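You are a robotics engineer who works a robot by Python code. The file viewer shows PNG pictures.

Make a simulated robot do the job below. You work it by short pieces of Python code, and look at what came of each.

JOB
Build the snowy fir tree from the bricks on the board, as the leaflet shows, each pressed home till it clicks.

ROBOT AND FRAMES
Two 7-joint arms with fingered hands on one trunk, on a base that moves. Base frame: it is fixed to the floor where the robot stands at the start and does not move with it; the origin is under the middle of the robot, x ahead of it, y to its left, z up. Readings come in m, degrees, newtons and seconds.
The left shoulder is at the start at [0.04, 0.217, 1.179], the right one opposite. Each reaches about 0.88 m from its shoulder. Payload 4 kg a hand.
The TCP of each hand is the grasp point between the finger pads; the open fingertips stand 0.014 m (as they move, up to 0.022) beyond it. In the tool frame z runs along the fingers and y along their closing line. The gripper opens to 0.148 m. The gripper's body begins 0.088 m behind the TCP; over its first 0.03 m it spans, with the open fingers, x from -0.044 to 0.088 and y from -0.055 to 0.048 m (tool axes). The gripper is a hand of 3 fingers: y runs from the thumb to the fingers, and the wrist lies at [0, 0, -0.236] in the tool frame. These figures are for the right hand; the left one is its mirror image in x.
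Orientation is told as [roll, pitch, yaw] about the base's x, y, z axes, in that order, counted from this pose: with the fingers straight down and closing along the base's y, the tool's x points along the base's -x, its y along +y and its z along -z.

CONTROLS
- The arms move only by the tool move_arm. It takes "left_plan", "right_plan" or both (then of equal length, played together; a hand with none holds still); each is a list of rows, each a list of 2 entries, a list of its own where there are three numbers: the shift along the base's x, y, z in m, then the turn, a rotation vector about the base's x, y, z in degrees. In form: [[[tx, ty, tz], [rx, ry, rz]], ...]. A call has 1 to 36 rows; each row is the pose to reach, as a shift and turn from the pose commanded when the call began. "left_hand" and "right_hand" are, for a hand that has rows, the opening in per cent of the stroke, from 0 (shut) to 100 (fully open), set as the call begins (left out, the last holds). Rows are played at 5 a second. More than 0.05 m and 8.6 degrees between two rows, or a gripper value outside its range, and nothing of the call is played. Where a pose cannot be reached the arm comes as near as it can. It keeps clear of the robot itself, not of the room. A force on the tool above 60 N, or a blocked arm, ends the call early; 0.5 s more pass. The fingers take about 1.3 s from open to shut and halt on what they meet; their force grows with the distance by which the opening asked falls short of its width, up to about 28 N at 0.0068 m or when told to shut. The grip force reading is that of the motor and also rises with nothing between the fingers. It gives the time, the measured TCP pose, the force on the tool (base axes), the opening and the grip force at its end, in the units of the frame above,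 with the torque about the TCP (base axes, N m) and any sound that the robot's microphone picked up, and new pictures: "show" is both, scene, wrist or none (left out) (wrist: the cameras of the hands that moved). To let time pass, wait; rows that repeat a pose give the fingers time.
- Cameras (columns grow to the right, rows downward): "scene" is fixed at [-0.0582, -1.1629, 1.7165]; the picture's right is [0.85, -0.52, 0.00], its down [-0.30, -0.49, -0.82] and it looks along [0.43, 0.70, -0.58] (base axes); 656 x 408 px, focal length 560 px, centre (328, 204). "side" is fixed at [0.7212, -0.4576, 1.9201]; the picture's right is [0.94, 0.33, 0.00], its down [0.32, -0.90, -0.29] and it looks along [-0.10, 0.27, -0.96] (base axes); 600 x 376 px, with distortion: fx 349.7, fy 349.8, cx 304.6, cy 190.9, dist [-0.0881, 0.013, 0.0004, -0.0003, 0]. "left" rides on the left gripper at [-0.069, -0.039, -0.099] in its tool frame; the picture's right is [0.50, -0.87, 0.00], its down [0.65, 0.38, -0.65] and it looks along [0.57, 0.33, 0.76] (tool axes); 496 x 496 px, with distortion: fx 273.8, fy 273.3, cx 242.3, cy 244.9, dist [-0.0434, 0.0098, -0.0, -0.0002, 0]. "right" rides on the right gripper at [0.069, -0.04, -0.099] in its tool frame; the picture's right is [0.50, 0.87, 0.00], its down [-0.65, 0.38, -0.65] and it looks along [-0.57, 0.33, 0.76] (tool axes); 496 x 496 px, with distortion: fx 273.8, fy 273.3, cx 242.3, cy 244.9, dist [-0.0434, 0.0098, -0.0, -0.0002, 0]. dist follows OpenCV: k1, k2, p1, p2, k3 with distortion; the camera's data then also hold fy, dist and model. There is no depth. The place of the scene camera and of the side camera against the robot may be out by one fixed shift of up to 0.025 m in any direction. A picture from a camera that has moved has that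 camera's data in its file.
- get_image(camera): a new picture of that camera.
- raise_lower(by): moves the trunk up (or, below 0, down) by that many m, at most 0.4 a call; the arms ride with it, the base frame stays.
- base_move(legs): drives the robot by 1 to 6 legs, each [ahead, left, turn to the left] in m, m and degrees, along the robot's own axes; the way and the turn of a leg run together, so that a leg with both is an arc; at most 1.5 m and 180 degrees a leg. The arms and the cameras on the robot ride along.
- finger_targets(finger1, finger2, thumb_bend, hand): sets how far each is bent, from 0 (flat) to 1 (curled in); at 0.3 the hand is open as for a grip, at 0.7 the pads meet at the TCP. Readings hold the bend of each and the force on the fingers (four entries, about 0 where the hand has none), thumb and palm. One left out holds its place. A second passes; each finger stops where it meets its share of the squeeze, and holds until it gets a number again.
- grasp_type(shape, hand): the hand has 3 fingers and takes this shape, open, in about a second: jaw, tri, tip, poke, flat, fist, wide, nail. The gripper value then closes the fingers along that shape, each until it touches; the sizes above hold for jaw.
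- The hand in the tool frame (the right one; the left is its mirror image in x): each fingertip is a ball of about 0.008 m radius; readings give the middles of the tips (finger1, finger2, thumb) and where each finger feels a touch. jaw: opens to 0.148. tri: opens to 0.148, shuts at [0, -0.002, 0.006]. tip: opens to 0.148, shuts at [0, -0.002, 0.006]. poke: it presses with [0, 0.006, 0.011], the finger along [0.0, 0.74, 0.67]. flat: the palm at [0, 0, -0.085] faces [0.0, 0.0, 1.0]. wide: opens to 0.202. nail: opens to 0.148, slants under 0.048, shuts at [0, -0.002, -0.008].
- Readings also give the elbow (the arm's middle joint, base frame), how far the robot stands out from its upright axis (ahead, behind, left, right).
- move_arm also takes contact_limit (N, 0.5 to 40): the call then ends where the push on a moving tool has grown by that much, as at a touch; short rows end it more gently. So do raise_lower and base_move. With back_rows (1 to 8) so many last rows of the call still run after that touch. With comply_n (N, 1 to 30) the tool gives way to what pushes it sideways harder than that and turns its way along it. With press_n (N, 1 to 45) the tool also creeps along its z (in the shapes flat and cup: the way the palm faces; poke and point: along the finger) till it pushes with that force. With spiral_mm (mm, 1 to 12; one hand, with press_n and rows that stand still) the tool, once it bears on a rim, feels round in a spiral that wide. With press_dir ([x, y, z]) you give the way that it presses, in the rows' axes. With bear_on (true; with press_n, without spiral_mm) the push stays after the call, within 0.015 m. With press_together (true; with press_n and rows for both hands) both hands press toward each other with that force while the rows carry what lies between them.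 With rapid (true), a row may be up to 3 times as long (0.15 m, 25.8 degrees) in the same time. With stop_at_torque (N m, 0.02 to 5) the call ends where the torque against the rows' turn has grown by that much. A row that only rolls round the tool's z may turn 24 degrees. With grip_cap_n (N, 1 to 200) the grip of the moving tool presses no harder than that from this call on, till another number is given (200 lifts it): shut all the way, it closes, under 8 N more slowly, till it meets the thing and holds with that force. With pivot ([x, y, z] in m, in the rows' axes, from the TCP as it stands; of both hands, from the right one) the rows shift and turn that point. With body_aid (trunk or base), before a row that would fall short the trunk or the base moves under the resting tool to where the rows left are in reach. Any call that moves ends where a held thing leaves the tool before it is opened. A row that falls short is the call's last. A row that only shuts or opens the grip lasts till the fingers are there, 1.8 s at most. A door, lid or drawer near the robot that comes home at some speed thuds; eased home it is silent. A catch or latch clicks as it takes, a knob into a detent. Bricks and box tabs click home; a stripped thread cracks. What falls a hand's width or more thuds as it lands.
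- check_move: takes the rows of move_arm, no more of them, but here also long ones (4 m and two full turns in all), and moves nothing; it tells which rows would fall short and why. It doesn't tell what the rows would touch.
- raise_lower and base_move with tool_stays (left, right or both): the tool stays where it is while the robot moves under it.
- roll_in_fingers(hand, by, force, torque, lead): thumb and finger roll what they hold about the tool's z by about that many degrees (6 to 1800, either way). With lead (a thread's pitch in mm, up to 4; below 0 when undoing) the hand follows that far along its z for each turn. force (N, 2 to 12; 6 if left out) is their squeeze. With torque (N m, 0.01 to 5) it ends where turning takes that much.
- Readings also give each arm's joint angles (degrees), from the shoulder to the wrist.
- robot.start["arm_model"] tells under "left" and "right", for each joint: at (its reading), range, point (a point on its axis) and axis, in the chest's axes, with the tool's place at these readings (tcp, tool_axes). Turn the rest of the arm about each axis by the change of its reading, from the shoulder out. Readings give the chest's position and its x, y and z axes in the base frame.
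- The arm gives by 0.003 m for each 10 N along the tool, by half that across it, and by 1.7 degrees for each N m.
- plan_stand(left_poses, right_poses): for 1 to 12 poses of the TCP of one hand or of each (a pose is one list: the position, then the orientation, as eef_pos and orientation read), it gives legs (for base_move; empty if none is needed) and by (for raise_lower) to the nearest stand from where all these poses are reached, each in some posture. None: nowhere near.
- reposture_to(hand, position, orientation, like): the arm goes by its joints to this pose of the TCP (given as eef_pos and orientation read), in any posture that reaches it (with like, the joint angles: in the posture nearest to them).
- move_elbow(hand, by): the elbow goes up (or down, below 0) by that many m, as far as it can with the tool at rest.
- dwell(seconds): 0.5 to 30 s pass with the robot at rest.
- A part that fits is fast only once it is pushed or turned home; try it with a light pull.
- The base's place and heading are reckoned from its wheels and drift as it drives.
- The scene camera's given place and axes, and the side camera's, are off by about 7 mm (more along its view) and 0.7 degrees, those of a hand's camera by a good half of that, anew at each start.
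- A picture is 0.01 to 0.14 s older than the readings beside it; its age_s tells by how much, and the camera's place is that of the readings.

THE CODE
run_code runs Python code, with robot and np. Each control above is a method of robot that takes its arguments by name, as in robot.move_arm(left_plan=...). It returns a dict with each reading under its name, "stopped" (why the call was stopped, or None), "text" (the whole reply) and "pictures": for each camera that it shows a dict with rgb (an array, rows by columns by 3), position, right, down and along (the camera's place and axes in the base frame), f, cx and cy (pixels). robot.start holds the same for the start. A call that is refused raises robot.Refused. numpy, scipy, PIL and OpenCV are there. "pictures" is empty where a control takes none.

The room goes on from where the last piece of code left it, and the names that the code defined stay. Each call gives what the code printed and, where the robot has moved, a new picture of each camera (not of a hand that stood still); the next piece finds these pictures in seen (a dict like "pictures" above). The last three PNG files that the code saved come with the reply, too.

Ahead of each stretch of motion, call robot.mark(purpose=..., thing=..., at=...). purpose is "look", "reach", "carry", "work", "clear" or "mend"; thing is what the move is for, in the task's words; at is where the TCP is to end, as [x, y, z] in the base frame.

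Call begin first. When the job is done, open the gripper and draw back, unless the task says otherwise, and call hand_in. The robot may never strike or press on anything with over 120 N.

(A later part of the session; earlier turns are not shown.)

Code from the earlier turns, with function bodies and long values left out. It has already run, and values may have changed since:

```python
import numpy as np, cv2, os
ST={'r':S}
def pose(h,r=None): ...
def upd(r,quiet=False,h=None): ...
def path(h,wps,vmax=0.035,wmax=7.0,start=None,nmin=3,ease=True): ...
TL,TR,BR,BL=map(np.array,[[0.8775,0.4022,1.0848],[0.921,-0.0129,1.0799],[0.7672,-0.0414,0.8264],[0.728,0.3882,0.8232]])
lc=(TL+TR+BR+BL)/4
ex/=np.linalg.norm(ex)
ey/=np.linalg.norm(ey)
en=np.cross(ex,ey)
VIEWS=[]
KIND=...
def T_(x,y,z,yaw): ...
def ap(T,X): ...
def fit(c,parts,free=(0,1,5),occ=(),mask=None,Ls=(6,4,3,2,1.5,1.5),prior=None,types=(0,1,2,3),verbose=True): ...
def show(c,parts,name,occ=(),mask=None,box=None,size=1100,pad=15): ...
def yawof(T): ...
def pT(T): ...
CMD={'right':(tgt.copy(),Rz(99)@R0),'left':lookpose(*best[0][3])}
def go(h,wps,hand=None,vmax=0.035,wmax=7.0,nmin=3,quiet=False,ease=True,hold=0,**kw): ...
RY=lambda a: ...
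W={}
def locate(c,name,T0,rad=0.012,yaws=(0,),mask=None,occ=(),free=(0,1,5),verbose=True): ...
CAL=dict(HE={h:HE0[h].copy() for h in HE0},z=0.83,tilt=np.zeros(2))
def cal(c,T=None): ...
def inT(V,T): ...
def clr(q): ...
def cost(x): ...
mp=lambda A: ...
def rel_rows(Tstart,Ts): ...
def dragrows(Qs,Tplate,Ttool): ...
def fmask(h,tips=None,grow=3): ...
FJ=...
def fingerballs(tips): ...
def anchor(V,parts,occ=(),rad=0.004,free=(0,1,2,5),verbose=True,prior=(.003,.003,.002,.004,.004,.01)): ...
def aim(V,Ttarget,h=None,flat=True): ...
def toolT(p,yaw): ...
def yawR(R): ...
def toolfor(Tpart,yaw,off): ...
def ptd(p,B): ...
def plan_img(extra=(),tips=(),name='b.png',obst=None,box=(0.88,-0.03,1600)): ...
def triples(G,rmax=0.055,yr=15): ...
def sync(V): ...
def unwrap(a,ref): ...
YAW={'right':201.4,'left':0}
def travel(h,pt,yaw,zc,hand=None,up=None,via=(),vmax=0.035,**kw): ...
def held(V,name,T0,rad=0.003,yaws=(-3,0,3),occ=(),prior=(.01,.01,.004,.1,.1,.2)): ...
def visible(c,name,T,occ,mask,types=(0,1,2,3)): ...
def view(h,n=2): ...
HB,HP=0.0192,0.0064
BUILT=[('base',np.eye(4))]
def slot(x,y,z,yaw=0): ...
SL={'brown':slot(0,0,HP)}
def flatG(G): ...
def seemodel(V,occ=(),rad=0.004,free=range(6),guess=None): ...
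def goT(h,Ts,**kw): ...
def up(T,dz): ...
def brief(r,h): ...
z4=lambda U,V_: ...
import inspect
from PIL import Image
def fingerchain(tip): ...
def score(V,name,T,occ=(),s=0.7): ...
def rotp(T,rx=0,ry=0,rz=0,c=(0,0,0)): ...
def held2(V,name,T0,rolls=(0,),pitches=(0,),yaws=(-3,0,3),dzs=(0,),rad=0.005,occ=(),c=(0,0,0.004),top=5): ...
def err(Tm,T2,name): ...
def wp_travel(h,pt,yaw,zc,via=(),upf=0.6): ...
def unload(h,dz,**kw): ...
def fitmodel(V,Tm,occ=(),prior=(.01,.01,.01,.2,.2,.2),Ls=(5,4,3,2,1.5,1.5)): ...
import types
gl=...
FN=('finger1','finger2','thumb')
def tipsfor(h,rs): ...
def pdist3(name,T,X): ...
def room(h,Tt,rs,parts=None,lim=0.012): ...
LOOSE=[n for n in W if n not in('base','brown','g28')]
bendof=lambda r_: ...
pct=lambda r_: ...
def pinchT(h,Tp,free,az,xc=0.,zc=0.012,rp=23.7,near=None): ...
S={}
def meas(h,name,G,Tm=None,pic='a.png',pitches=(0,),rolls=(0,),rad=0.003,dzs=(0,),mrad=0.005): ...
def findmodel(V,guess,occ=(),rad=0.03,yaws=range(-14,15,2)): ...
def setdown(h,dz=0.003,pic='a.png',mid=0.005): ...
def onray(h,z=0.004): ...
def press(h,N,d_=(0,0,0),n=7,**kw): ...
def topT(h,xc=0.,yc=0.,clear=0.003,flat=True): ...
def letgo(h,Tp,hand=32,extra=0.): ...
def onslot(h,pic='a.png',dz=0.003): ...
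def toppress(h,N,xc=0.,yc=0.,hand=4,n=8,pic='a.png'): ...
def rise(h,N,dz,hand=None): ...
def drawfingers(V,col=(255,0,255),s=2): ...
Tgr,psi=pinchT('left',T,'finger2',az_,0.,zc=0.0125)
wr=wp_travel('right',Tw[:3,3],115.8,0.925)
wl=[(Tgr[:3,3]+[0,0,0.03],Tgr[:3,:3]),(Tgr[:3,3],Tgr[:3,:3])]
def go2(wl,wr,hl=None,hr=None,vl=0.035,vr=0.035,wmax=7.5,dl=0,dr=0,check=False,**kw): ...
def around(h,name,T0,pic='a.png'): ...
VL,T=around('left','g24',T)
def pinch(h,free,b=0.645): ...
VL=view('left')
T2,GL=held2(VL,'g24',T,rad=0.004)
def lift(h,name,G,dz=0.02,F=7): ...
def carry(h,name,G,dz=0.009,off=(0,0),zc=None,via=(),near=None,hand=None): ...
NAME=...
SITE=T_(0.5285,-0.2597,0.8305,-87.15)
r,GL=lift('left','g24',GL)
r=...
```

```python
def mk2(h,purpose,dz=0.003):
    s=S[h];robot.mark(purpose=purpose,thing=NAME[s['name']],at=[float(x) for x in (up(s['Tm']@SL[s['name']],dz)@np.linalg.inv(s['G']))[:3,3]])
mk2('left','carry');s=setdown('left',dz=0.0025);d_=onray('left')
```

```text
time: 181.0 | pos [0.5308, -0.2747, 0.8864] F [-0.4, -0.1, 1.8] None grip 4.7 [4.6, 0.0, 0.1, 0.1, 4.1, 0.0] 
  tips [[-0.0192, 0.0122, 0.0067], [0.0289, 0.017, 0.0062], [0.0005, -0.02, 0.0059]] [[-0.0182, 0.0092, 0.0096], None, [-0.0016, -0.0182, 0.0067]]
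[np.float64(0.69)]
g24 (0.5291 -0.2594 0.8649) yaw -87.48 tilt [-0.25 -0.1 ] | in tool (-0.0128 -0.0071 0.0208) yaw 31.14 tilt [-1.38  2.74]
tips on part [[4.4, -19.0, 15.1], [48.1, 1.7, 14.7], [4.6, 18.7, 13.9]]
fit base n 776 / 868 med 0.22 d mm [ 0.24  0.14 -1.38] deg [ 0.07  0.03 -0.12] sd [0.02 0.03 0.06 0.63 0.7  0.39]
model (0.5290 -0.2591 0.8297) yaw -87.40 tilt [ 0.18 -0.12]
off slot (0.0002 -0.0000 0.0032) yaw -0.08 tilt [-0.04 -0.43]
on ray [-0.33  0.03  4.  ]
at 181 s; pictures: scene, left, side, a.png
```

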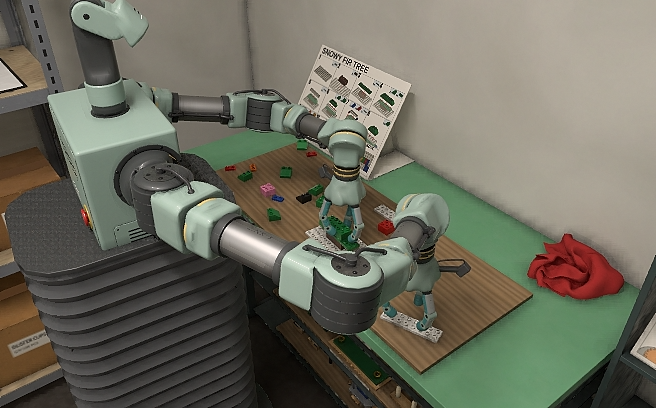

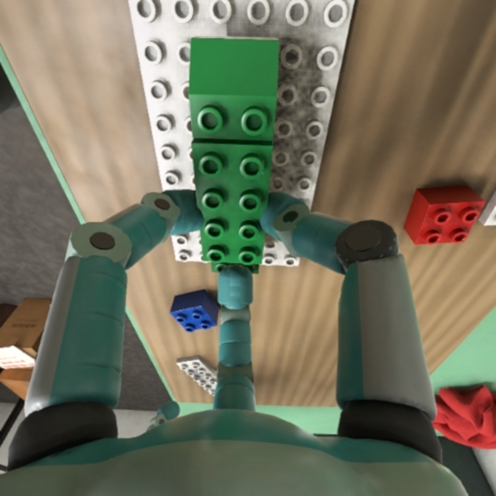

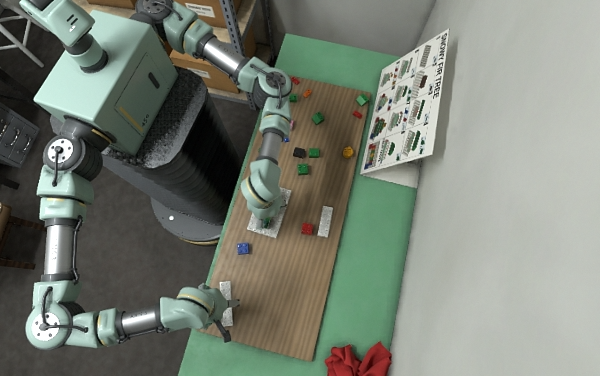

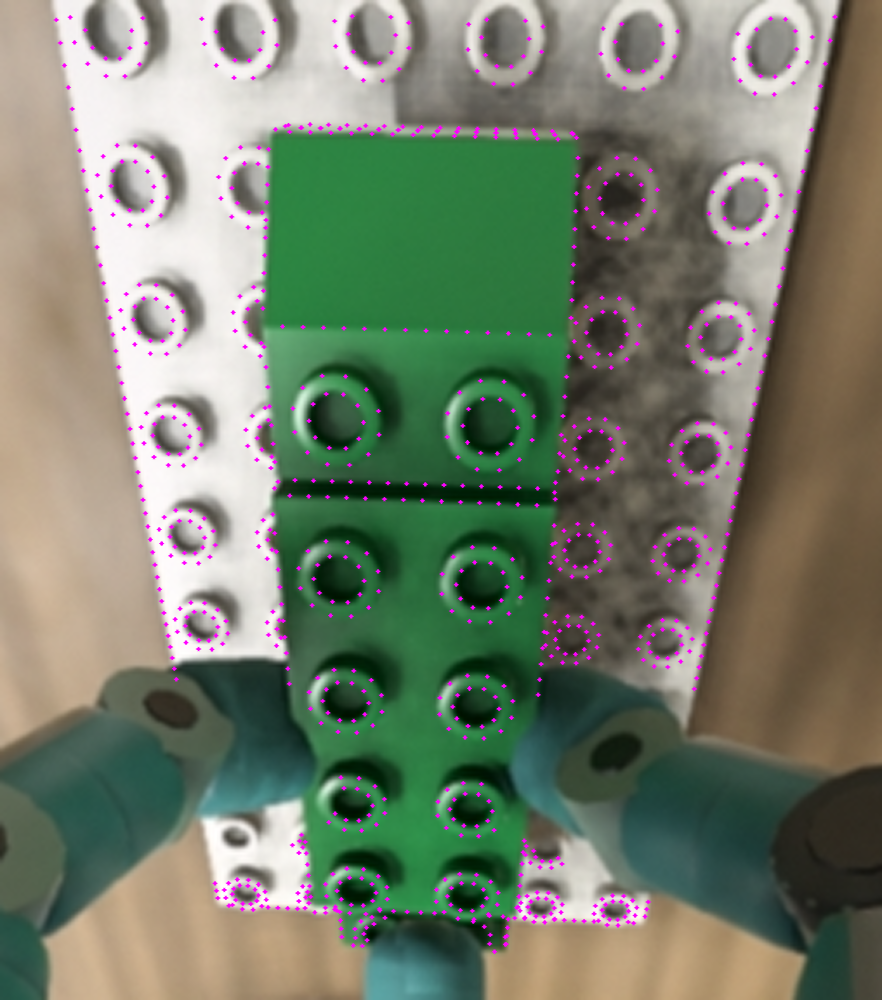

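```python
def finish(h,N,xc=0.,yc=0.,hand=32,n=8):
    Tp=topT(h,xc,yc,clear=0.002);robot.mark(purpose='work',thing=NAME[S[h]['name']],at=[float(x) for x in Tp[:3,3]])
    r=letgo(h,Tp,hand=hand);s=onslot(h,pic=None)
    E=s['E']
    if np.hypot(*E[:2,3])>0.0016 or abs(yawof(E))>3 or E[2,2]<np.cos(np.radians(5)) or max(r[h+'_finger forces'])>1:
        print('NOT SEATED');show(s['V'],[(s['name'],s['T'])],'a.png',mask=s['V']['mask'],pad=80);return None
    r=toppress(h,N,xc,yc,n=n);return r
r=finish('left',26,-0.001)
if r: s=onslot('left',dz=0.0003)
```

```text
time: 183.5 | pos [0.5297, -0.2611, 0.9053] F [-0.5, 0.1, 0.4] None grip 0.1 [0.0, 0.0, 0.1, 0.0, 0.0, 0.1] 
  tips [[-0.028, 0.0159, 0.0056], [0.0263, 0.0162, 0.0061], [-0.0006, -0.0307, 0.0057]] 
fit base n 950 / 1086 med 0.21 d mm [0.43 0.36 0.12] deg [-0.06 -0.17 -0.09] sd [0.03 0.03 0.06 0.68 0.87 0.38]
model (0.5292 -0.2609 0.8298) yaw -86.49 tilt [ 0.02 -0.06]
[np.float64(0.7)]
g24 (0.5293 -0.2614 0.8647) yaw -86.45 tilt [-1.14  0.1 ] | in tool (0.0003 0.0008 0.0398) yaw 30.19 tilt [-0.24  1.12]
tips on part [[-17.1, -26.6, 34.6], [30.0, 0.4, 33.9], [-16.9, 27.4, 33.4]]
off slot (0.0005 0.0001 0.0029) yaw 0.04 tilt [-0.23 -1.15]
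time: 184.8 | pos [0.5289, -0.2611, 0.9052] F [0.7, 0.1, -0.7] None grip 10.6 [0.0, 0.1, 0.0, 0.0, 0.1, 0.0] 
  tips [[-0.01, 0.0063, 0.0047], [0.0104, 0.0055, 0.0053], [-0.0004, -0.0124, 0.0053]] 
time: 187.1 | heard: click | pos [0.5272, -0.2618, 0.902] F [-0.5, 1.0, 25.9] [0.61, 0.29, 20.38] grip 0.1 [9.3, 0.0, 0.0, 0.0, 17.9, 0.0] 
  tips [[-0.0074, 0.0025, 0.0054], [0.0089, 0.0048, 0.0059], [0.0002, -0.0097, 0.0052]] [[-0.0038, 0.0032, 0.0135], None, [0.0006, -0.01, 0.0136]]
fit base n 382 / 958 med 0.47 d mm [-0.3   1.14  0.96] deg [0.24 0.25 0.12] sd [0.05 0.06 0.14 2.17 1.31 0.95]
model (0.5295 -0.2638 0.8308) yaw -86.37 tilt [ 0.27 -0.3 ]
[np.float64(0.29)]
g24 (0.5272 -0.2646 0.8638) yaw -86.95 tilt [7.07 1.36] | in tool (0.0029 0.0030 0.0381) yaw 30.66 tilt [ 2.94 -6.97]
tips on part [[-8.5, -9.0, 32.0], [6.7, -2.7, 32.1], [-8.2, 5.2, 34.1]]
off slot (0.0006 -0.0025 0.0010) yaw -0.59 tilt [-1.22  6.89]
at 187 s; pictures: scene, left, side, a.png
```

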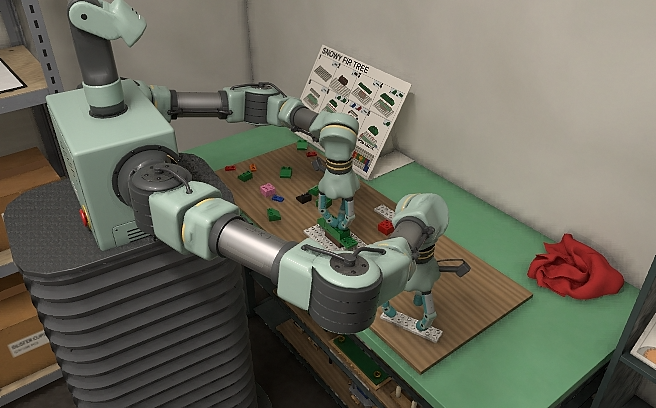

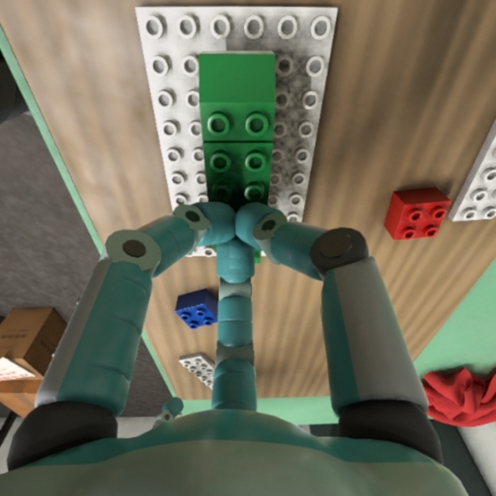

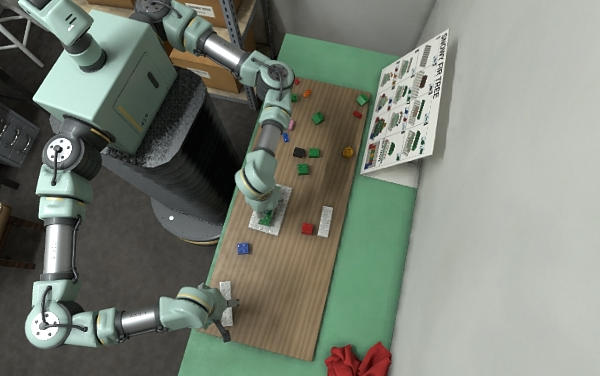

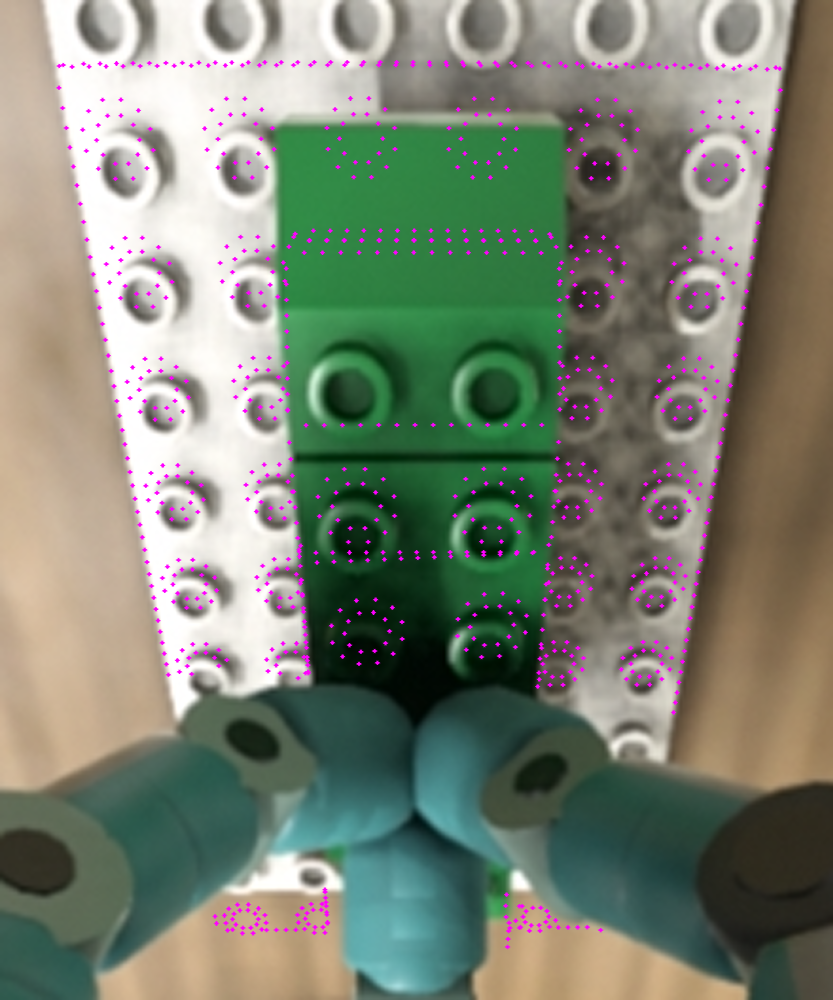

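```python
BUILT.append(('g24',SL['g24']));LOOSE.remove('g24')
robot.mark(purpose='clear',thing='green 2x4 brick',at=[float(x) for x in CMD['left'][0]+[0,0,0.02]])
r=rise('left',25,0.02)
def site(h,pic='a.png',check=(),rad=0.02):
    global SITE
    V=view(h);Tm=findmodel(V,SITE,rad=rad,yaws=range(-4,5,2));sync(V);SITE=T_(Tm[0,3],Tm[1,3],0.8305,yawof(Tm))
    for n in check:
        oc=[(k,Tm@t) for k,t in BUILT if k!=n];Dm,M=fit(V,[(n,Tm@SL[n])],mask=V['mask'],occ=oc,free=(2,),Ls=(3,2,1.5),verbose=False);print(n,'dz mm %.2f'%((Dm@Tm)[2,3]*1e3-Tm[2,3]*1e3),'score %.2f'%score(V,n,Tm@SL[n],oc))
    if pic: show(V,[(n,Tm@t) for n,t in BUILT],pic,mask=V['mask'],size=1000)
    return V,Tm
VL,Tm=site('left',check=('g24','slopeF','g28'))
```

```text
time: 188.5 | pos [0.5299, -0.2603, 0.9215] F [0.4, 0.6, 0.9] None grip 0.0 [0.1, 0.0, 0.1, 0.0, 0.0, 0.0] 
  tips [[-0.0096, 0.0062, 0.0062], [0.0089, 0.0048, 0.0059], [0.0004, -0.0108, 0.0063]] 
[0.76, 0.76, 0.76, 0.76] (0.5272 -0.2519 0.8302) yaw -86.46 tilt [ 0.11 -0.01]
g24 dz mm -0.16 score 0.67
slopeF dz mm -0.03 score 0.72
g28 dz mm 8.79 score 0.27
at 189 s; pictures: scene, left, side, a.png
```

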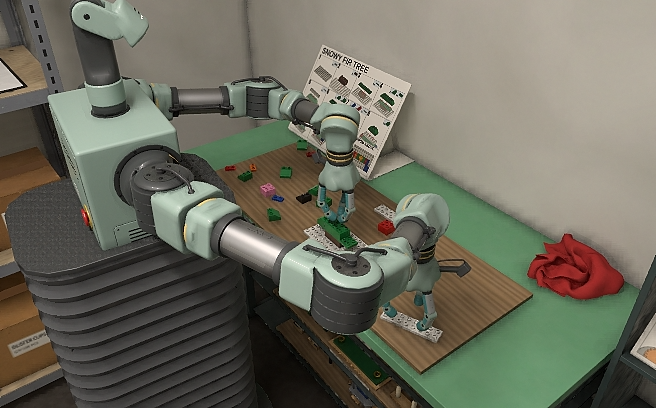

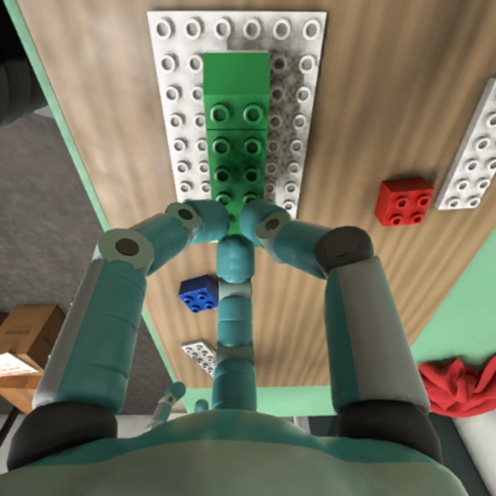

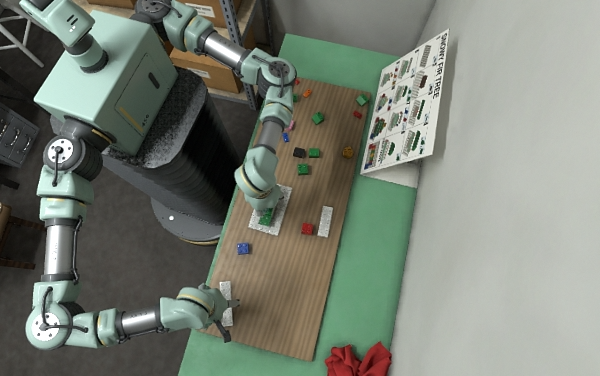

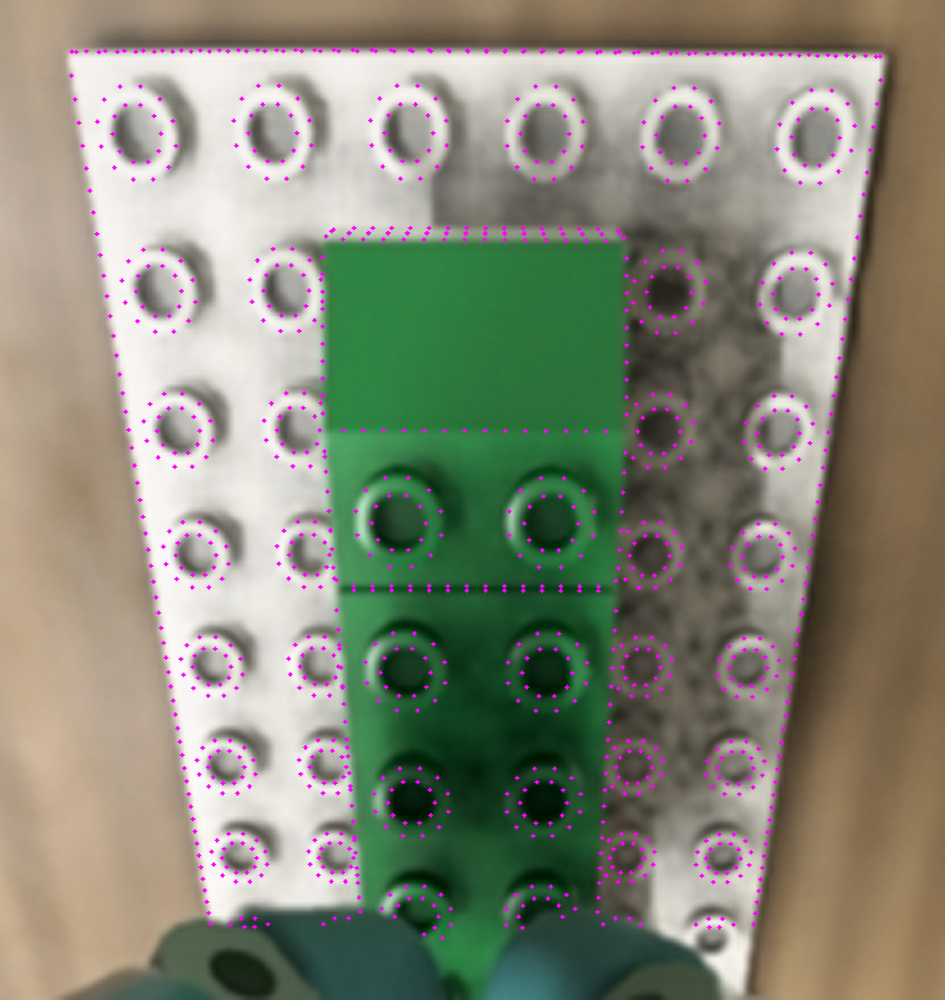

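```python
print(lc,ex,ey,en)
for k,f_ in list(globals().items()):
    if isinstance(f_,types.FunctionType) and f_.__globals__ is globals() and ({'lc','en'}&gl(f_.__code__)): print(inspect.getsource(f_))
print(TL,TR,BL,BR)
```

```text
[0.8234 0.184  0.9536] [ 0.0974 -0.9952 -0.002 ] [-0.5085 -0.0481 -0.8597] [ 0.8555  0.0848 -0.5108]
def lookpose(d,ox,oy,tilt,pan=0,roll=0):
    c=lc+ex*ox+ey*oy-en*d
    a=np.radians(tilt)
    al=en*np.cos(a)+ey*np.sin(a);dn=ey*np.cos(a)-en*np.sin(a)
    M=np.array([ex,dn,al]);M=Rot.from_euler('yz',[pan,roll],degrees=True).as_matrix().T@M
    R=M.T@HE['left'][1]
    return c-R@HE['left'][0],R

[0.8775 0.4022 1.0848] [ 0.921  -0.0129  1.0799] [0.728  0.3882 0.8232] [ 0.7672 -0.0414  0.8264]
at 189 s; pictures: none, as the robot has not moved
```

```python
def leaf(h,Tt,rs):
    B=fingerballs(tipsfor(h,rs));X=ap(Tt,np.array([b[0] for b in B]+[CAL['HE'][h][:3,3]]));rr=np.array([b[1] for b in B]+[0.03]);return round(float((-(X-lc)@en-rr).min()*1e3),1)
print(FJ)
for n in('slopeB','slopeC','slopeA','slopeD','slopeE'):
    Tgr,psi=pinchT('left',W[n],'finger2',0,-0.004,zc=0.0125,near=70);print(n,round(psi),room('left',Tgr,(32,32,32)),leaf('left',Tgr,(32,32,32)))
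```

```text
{'r': [8, 36, 67, 82.5, 90], 'mid': [(50, -42), (59, -45), (65, -50), (65.5, -50), (68, -52)], 'dist': [(24, -11), (46.5, -14), (68, -17), (77, -17.7), (82, -20)]}
slopeB 86 [('finger1', 'slopeB', np.float64(2.4)), ('finger2', 'red12b', np.float64(7.0)), ('thumb', 'slopeB', np.float64(2.4))] 19.3
slopeC 82 [('finger1', 'slopeC', np.float64(2.4)), ('thumb', 'slopeC', np.float64(2.4))] 135.2
slopeA -44 [('finger1', 'slopeA', np.float64(2.4)), ('finger2', 'red12a', np.float64(8.8)), ('thumb', 'slopeA', np.float64(2.4))] 222.2
slopeD 194 [('finger1', 'slopeD', np.float64(2.4)), ('thumb', 'slopeD', np.float64(2.4))] 248.4
slopeE -42 [('finger1', 'slopeE', np.float64(2.4)), ('thumb', 'black', np.float64(-7.0)), ('thumb', 'slopeE', np.float64(2.4))] 118.6
at 189 s; pictures: none, as the robot has not moved
```

```python
def topz(): return max(t[2,3]+(HP if KIND[n][0]=='p' else HB)+0.004 for n,t in BUILT)+0.8305
def approach(h,name,free,az,xc,near,hand=33,zc=0.0125,dz=0.028,zt=None,via=(),run=True):
    Tgr,psi=pinchT(h,W[name],free,az,xc,zc=zc,near=near);Th=up(Tgr,dz)
    wps=wp_travel(h,Th[:3,3],psi,zt or max(CMD[h][0][2],topz()+0.03),via=via)
    S[h+'g']=dict(name=name,free=free,az=az,xc=xc,zc=zc,psi=psi)
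    if not run: return wps
    rows=path(h,wps,0.035,7.0,start=CMD[h]);t=robot.check_move(**{h+'_plan':rows})['text'];print(len(rows),'rows, yaw',round(YAW[h]),'->',round(psi),t.split('\n')[0]);assert 'every row is in reach' in t
    robot.mark(purpose='reach',thing=NAME[name],at=[float(x) for x in Tgr[:3,3]])
    r=go(h,wps,hand=hand,quiet=True);YAW[h]=psi;brief(r,h);return look(h)
def look(h,pic='a.png'):
    g=S[h+'g'];name=g['name'];V=view(h);T=locate(V,name,W[name],rad=0.007,yaws=(-6,-3,0,3,6),mask=V['mask']);T=locate(V,name,T,rad=0.001,mask=V['mask'],free=(0,1,2,5));sc=score(V,name,T)
    print(pT(T),pT(inT(V,T)),'score %.2f'%sc);sync(V);g['T']=T;g['sc']=sc
    if pic: show(V,[(name,T)],pic,mask=V['mask'],pad=100,size=800)
    return T
def descend(h,rs=(32,32,32)):
    g=S[h+'g'];Tgr,psi=pinchT(h,g['T'],g['free'],g['az'],g['xc'],zc=g['zc'],near=g['psi']);dz=CMD[h][0][2]-Tgr[2,3]
    robot.mark(purpose='reach',thing=NAME[g['name']],at=[float(x) for x in Tgr[:3,3]])
    r=goT(h,[up(Tgr,dz*0.7),Tgr],vmax=0.011,quiet=True);YAW[h]=psi;brief(r,h);V,T=around(h,g['name'],g['T']);g['T']=T;g['G']=inT(V,T);return r
T=approach('left','slopeB','finger2',0,-0.006,86)
```

```text
18 rows, yaw 123 -> 86 every row is in reach
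time: 193.1 | pos [0.6879, 0.2099, 0.8759] F [-0.4, -0.5, 0.1] None grip 0.0 [0.1, 0.0, 0.0, 0.0, 0.0, 0.1] 
  tips [[-0.0278, 0.0167, 0.0058], [0.028, 0.017, 0.0069], [-0.0004, -0.0323, 0.006]] 
fit slopeB n 126 / 150 med 0.19 d mm [0.34 0.27 0.  ] deg [ 0.    0.   -0.12] sd [0.05 0.05 4.65]
fit slopeB n 127 / 150 med 0.18 d mm [-0.14 -0.2  -0.91] deg [0.   0.   0.02] sd [0.13 0.17 0.36 4.35]
(0.6908 0.2128 0.8289) yaw -123.99 tilt [-0.08  0.08] (-0.0017 -0.0017 0.0471) yaw 30.11 tilt [-0.27  0.15] score 0.69
at 193 s; pictures: scene, left, side, a.png
```

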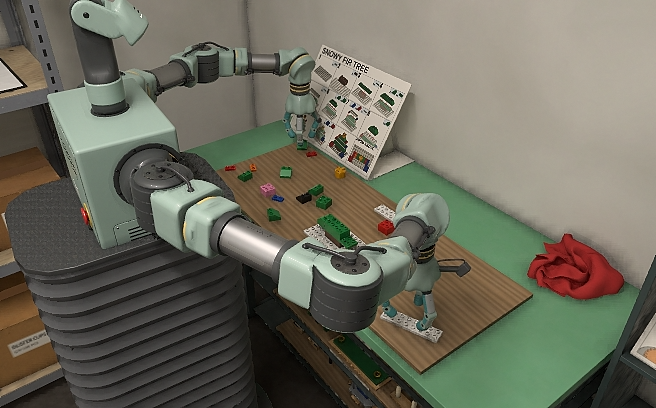

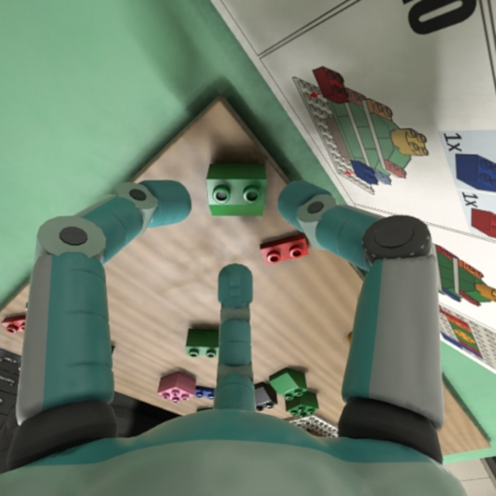

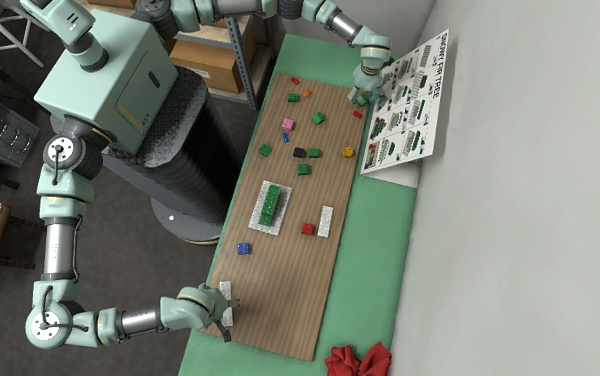

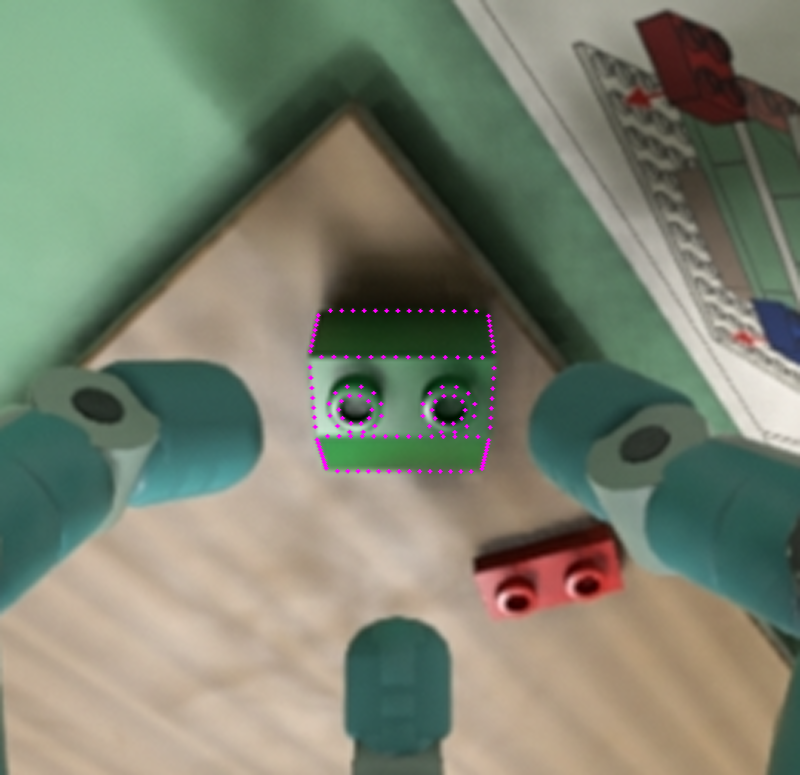

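```python
def grip(h,b=0.645,pic='a.png',dz=0.02):
    g=S[h+'g'];tp=ap(np.linalg.inv(g['G']),np.array(ST['r'][h+'_fingertips']))
    if max(ST['r'][h+'_finger forces'])>1 or abs(ST['r'][h+'_force'][2])>3: print('TOUCHING');return None
    r=pinch(h,g['free'],b);V=view(h);T,G=held2(V,g['name'],V['Tt']@g['G'],rad=0.005,dzs=(0,-0.002));sync(V)
    robot.mark(purpose='carry',thing=NAME[g['name']],at=[float(x) for x in (SITE@SL[g['name']])[:3,3]+[0,0,0.025]])
    r,G=lift(h,g['name'],G,dz=dz,F=max(0,r[h+'_force'][2]));g['G']=G
    if pic: V=cal(VIEWS[-1]);show(V,[(g['name'],V['Tt']@G)],pic,mask=V['mask'],pad=60,size=800)
    return G if min(sorted(r[h+'_finger forces'])[-2:])>3 else None
SL['slopeB']=slot(48,0,2*HP+HB,0)
r=descend('left');GL=grip('left')
```

```text
time: 194.6 | pos [0.6885, 0.2052, 0.8479] F [0.3, -0.5, -0.3] None grip 0.0 [0.1, 0.0, 0.0, 0.0, 0.0, 0.0] 
  tips [[-0.0278, 0.0167, 0.0058], [0.028, 0.017, 0.0069], [-0.0004, -0.0323, 0.006]] 
fit slopeB n 128 / 148 med 0.23 d mm [ 0.18 -0.1   0.46] deg [ 0.    0.   -0.14] sd [0.12 0.14 0.25 4.57]
(0.6901 0.2132 0.8294) yaw -124.14 tilt [-0.08  0.08] (-0.0070 -0.0013 0.0187) yaw 30.23 tilt [0.12 0.38] 0.63
[[-9.0, -26.0, 13.0], [39.3, 1.9, 12.0], [-10.0, 30.2, 12.5]]
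time: 195.7 | pos [0.6878, 0.2051, 0.8492] F [0.6, -1.6, 4.9] [0.11, -0.72, 2.74] grip 0.1 [0.0, 0.1, 0.1, 0.0, 0.0, 0.1] 
  tips [[-0.0179, 0.0115, 0.0066], [0.028, 0.017, 0.0069], [0.0003, -0.021, 0.0072]] 
[0.62, 0.57, 0.64]
[np.float64(0.57), np.float64(0.57)]
slopeB (0.6902 0.2119 0.8295) yaw -123.86 tilt [-0.42 -0.82] | in tool (-0.0058 -0.0024 0.0194) yaw 29.89 tilt [1.06 0.66]
tips on part [[-3.8, -18.1, 12.7], [38.7, 0.0, 13.3], [-4.2, 19.2, 12.1]]
time: 196.9 | pos [0.688, 0.2061, 0.8691] F [0.2, 0.0, 0.0] None grip 9.3 [9.5, 0.0, 0.0, 0.1, 9.6, 0.0] 
  tips [[-0.0189, 0.0119, 0.0071], [0.028, 0.017, 0.0069], [0.0, -0.0193, 0.0054]] [[-0.0188, 0.0079, 0.0122], None, [-0.0006, -0.0187, 0.0067]]
[np.float64(0.69), np.float64(0.69), np.float64(0.49)]
slopeB (0.6886 0.2106 0.8496) yaw -126.50 tilt [-3.11  0.41] | in tool (-0.0050 -0.0015 0.0194) yaw 32.64 tilt [0.12 3.07]
tips on part [[-4.9, -18.2, 13.0], [37.3, 2.8, 13.6], [-5.8, 18.3, 13.1]]
at 197 s; pictures: scene, left, side, a.png
```

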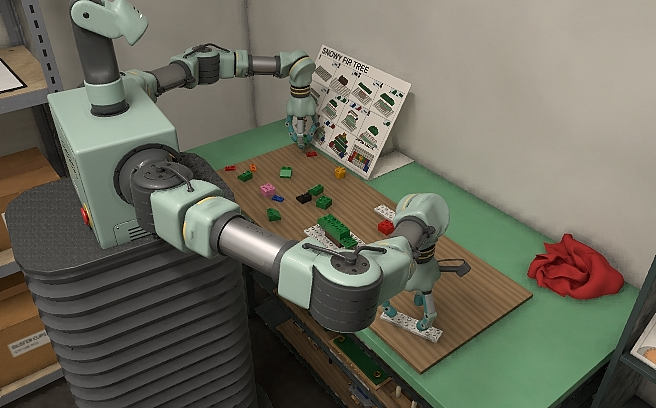

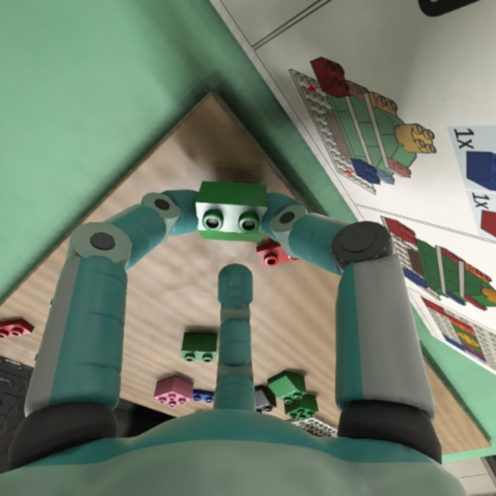

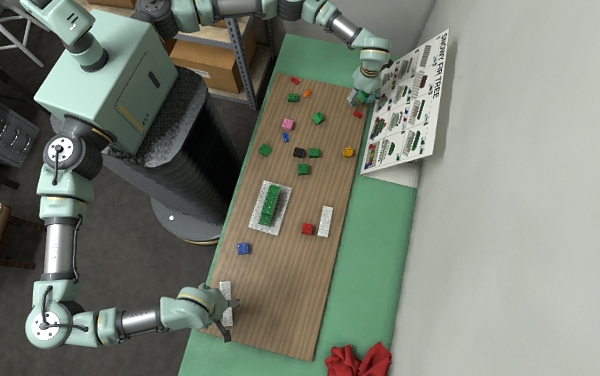

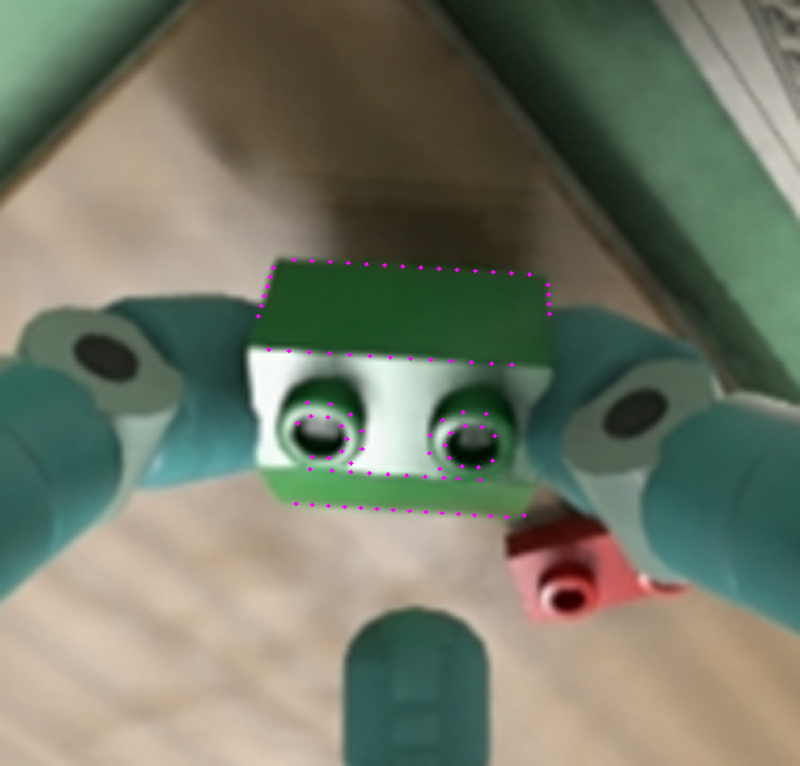

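```python
r=carry('left','slopeB',GL,dz=0.009,off=(0.006,0))
s=meas('left','slopeB',GL,mrad=0.008)
```

```text
19 rows, yaw 86 -> 126 zc 0.917 every row is in reach
time: 201.8 | pos [0.5323, -0.3117, 0.8908] F [-0.6, 0.4, 0.0] None grip 11.0 [10.6, 0.0, 0.0, 0.0, 10.7, 0.0] 
  tips [[-0.0189, 0.0119, 0.0071], [0.028, 0.017, 0.0069], [0.0, -0.0193, 0.0054]] [[-0.019, 0.0073, 0.0114], None, [-0.0001, -0.018, 0.0063]]
[np.float64(0.65)]
slopeB (0.5305 -0.3046 0.8719) yaw -85.23 tilt [-1.54  0.38] | in tool (-0.0051 -0.0026 0.0182) yaw 31.39 tilt [-1.1   4.14]
tips on part [[-4.4, -18.7, 12.4], [38.2, 1.4, 12.0], [-4.6, 17.8, 11.4]]
fit base n 720 / 795 med 0.21 d mm [ 0.29  0.16 -0.28] deg [0.1  0.23 0.1 ] sd [0.02 0.03 0.06 0.68 0.56 0.45]
model (0.5280 -0.2513 0.8302) yaw -86.35 tilt [ 0.23 -0.1 ]
off slot (0.0052 -0.0010 0.0098) yaw 1.12 tilt [-0.59 -1.74]
at 202 s; pictures: scene, left, side, a.png
```

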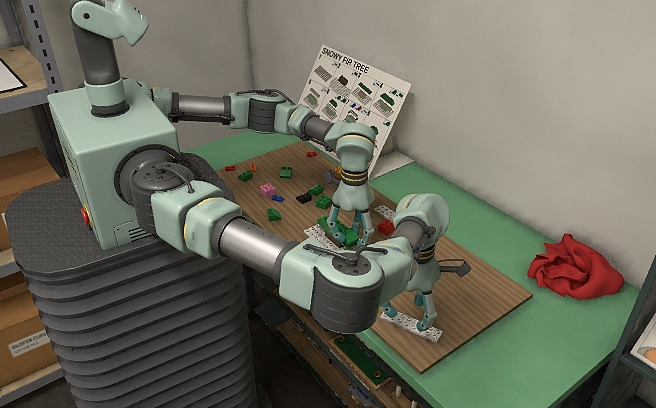

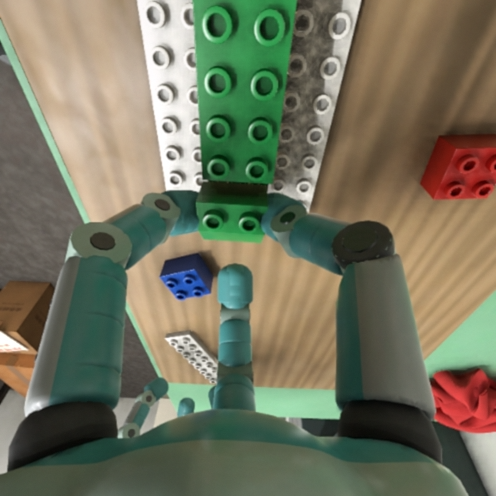

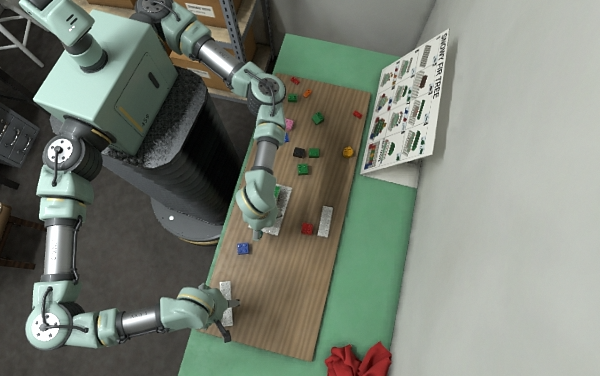

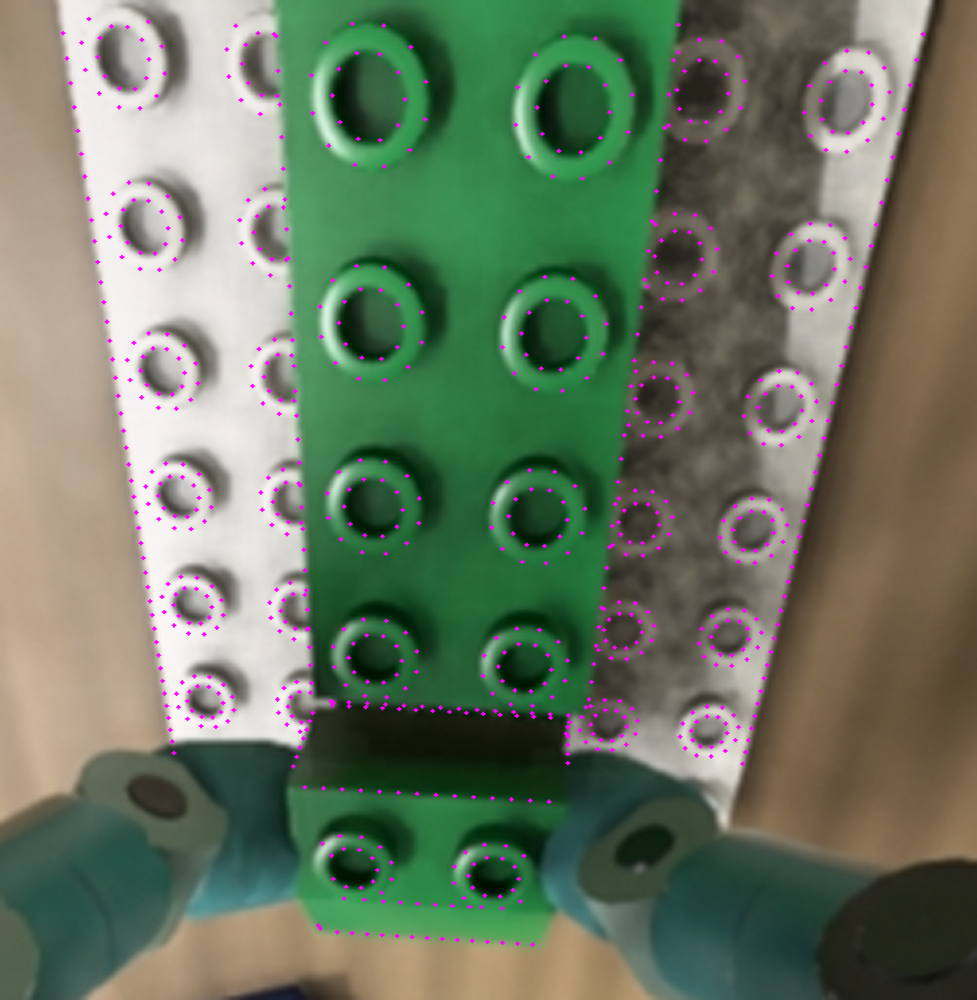

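```python
def shrunk(V,k=0.003):
    V2=dict(V);b=V['balls'].copy();b[:,3]-=k;V2['balls']=b;return V2
s=S['left'];oc=[(n,s['Tm']@t) for n,t in BUILT]
for k in(0.002,0.003,0.004):
    T,G=held2(shrunk(s['V'],k),'slopeB',s['T'],rad=0.002,occ=oc);err(s['Tm'],T,'slopeB')
    v_=cal(VIEWS[-2]);held2(shrunk(v_,k),'slopeB',v_['Tt']@G,rad=0.002)
show(shrunk(s['V'],0.003),[('slopeB',T)],'a.png',occ=oc,mask=s['V']['mask'],pad=20,size=900);
```

```text
[np.float64(0.65)]
slopeB (0.5300 -0.3054 0.8709) yaw -86.00 tilt [-0.63  0.62] | in tool (-0.0047 -0.0018 0.0192) yaw 32.17 tilt [-0.75  3.26]
tips on part [[-4.9, -18.4, 13.0], [37.5, 2.2, 12.9], [-5.6, 18.1, 12.7]]
off slot (0.0060 -0.0016 0.0088) yaw 0.35 tilt [-0.77 -0.81]
[np.float64(0.66)]
slopeB (0.6888 0.2106 0.8498) yaw -126.37 tilt [-3.24  0.52] | in tool (-0.0050 -0.0016 0.0192) yaw 32.51 tilt [0.02 3.21]
tips on part [[-4.8, -18.3, 12.8], [37.5, 2.7, 13.4], [-5.7, 18.2, 12.8]]
[np.float64(0.66)]
slopeB (0.5300 -0.3054 0.8710) yaw -86.00 tilt [-0.66  0.61] | in tool (-0.0048 -0.0018 0.0192) yaw 32.16 tilt [-0.76  3.3 ]
tips on part [[-4.9, -18.5, 13.0], [37.5, 2.2, 12.9], [-5.5, 18.1, 12.7]]
off slot (0.0060 -0.0015 0.0089) yaw 0.35 tilt [-0.76 -0.84]
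[np.float64(0.65)]
slopeB (0.6888 0.2107 0.8499) yaw -126.39 tilt [-3.26  0.53] | in tool (-0.0051 -0.0017 0.0191) yaw 32.53 tilt [0.02 3.23]
tips on part [[-4.7, -18.3, 12.8], [37.5, 2.7, 13.3], [-5.6, 18.2, 12.7]]
[np.float64(0.66)]
slopeB (0.5301 -0.3054 0.8710) yaw -85.95 tilt [-0.67  0.61] | in tool (-0.0047 -0.0018 0.0192) yaw 32.11 tilt [-0.77  3.3 ]
tips on part [[-4.9, -18.5, 13.0], [37.5, 2.2, 12.9], [-5.5, 18.0, 12.7]]
off slot (0.0060 -0.0015 0.0089) yaw 0.40 tilt [-0.77 -0.85]
[np.float64(0.65)]
slopeB (0.6888 0.2107 0.8498) yaw -126.39 tilt [-3.28  0.56] | in tool (-0.0051 -0.0017 0.0192) yaw 32.53 tilt [-0.01  3.24]
tips on part [[-4.7, -18.3, 12.8], [37.5, 2.7, 13.3], [-5.6, 18.2, 12.7]]
at 202 s; pictures: a.png
```

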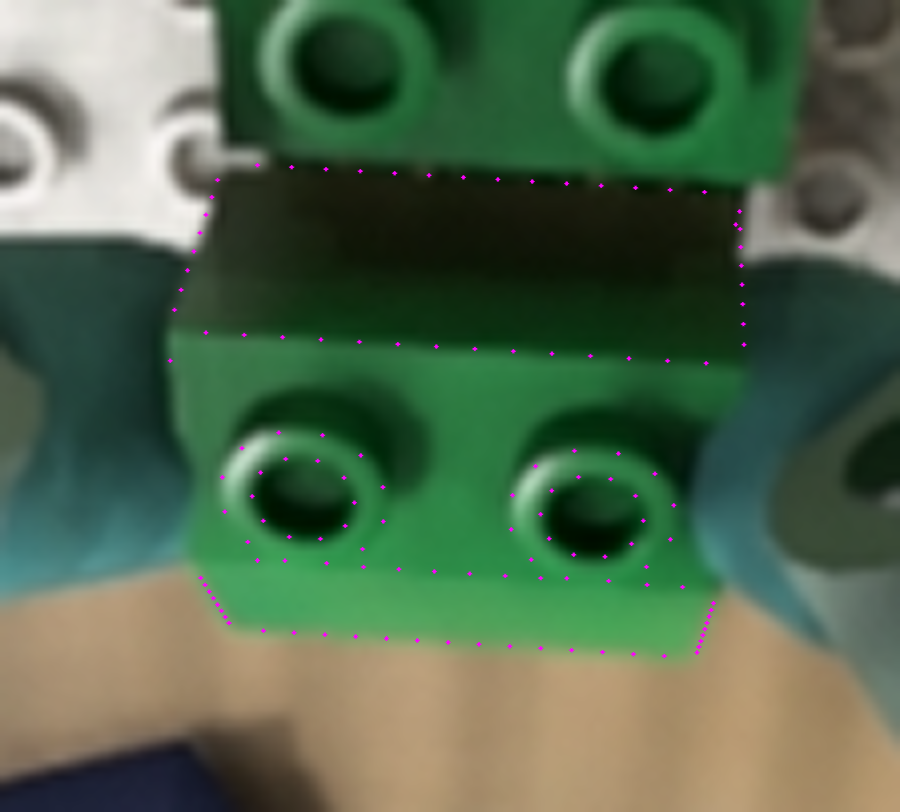

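```python
_held2=held2
def held2(V,name,T0,**kw): return _held2(shrunk(V,0.003),name,T0,**kw)
def meas(h,name,G,Tm=None,pic='a.png',pitches=(0,),rolls=(0,),rad=0.003,dzs=(0,),mrad=0.005):
    V=view(h);Tm=seemodel(V,occ=[(name,V['Tt']@G)],guess=Tm,rad=mrad);oc=[(n,Tm@t) for n,t in BUILT]
    T,G2=held2(V,name,V['Tt']@G,pitches=pitches,rolls=rolls,rad=rad,dzs=dzs,occ=oc);E=err(Tm,T,name)
    if pic: Image.fromarray(show(shrunk(V,0.002),[(name,T)]+oc,None,mask=V['mask'],size=900)).save(pic)
    sync(V);S[h]=dict(V=V,T=T,G=G2,Tm=Tm,E=E,name=name);return S[h]
s['T'],s['G']=held2(s['V'],'slopeB',s['T'],rad=0.002,occ=oc);s['E']=err(s['Tm'],s['T'],'slopeB')
mk2('left','carry');s=setdown('left',dz=0.0025);d_=onray('left',0.0035)
```

```text
[np.float64(0.66)]
slopeB (0.5300 -0.3054 0.8710) yaw -86.00 tilt [-0.66  0.61] | in tool (-0.0048 -0.0018 0.0192) yaw 32.16 tilt [-0.76  3.3 ]
tips on part [[-4.9, -18.5, 13.0], [37.5, 2.2, 12.9], [-5.5, 18.1, 12.7]]
off slot (0.0060 -0.0015 0.0089) yaw 0.35 tilt [-0.76 -0.84]
time: 203.2 | pos [0.5352, -0.3039, 0.8838] F [0.7, 0.2, 1.7] None grip 10.7 [11.1, 0.0, 0.0, 0.0, 11.1, 0.0] 
  tips [[-0.0177, 0.0113, 0.0076], [0.028, 0.017, 0.0069], [0.0, -0.0193, 0.0054]] [[-0.0188, 0.0081, 0.0119], None, [-0.0007, -0.018, 0.0064]]
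fit base n 733 / 816 med 0.22 d mm [-0.34 -0.26 -1.33] deg [ 0.01  0.02 -0.19] sd [0.02 0.03 0.05 0.69 0.55 0.49]
model (0.5284 -0.2493 0.8289) yaw -86.54 tilt [ 0.25 -0.12]
[np.float64(0.74)]
slopeB (0.5326 -0.2973 0.8646) yaw -86.32 tilt [ 0.41 -0.28] | in tool (-0.0047 -0.0019 0.0191) yaw 31.87 tilt [-0.39  3.34]
tips on part [[-4.3, -17.4, 12.3], [37.5, 1.9, 13.0], [-5.5, 18.0, 12.6]]
off slot (0.0001 0.0011 0.0038) yaw 0.23 tilt [0.18 0.15]
on ray [0.3  1.12 3.5 ]
at 203 s; pictures: scene, left, side, a.png
```

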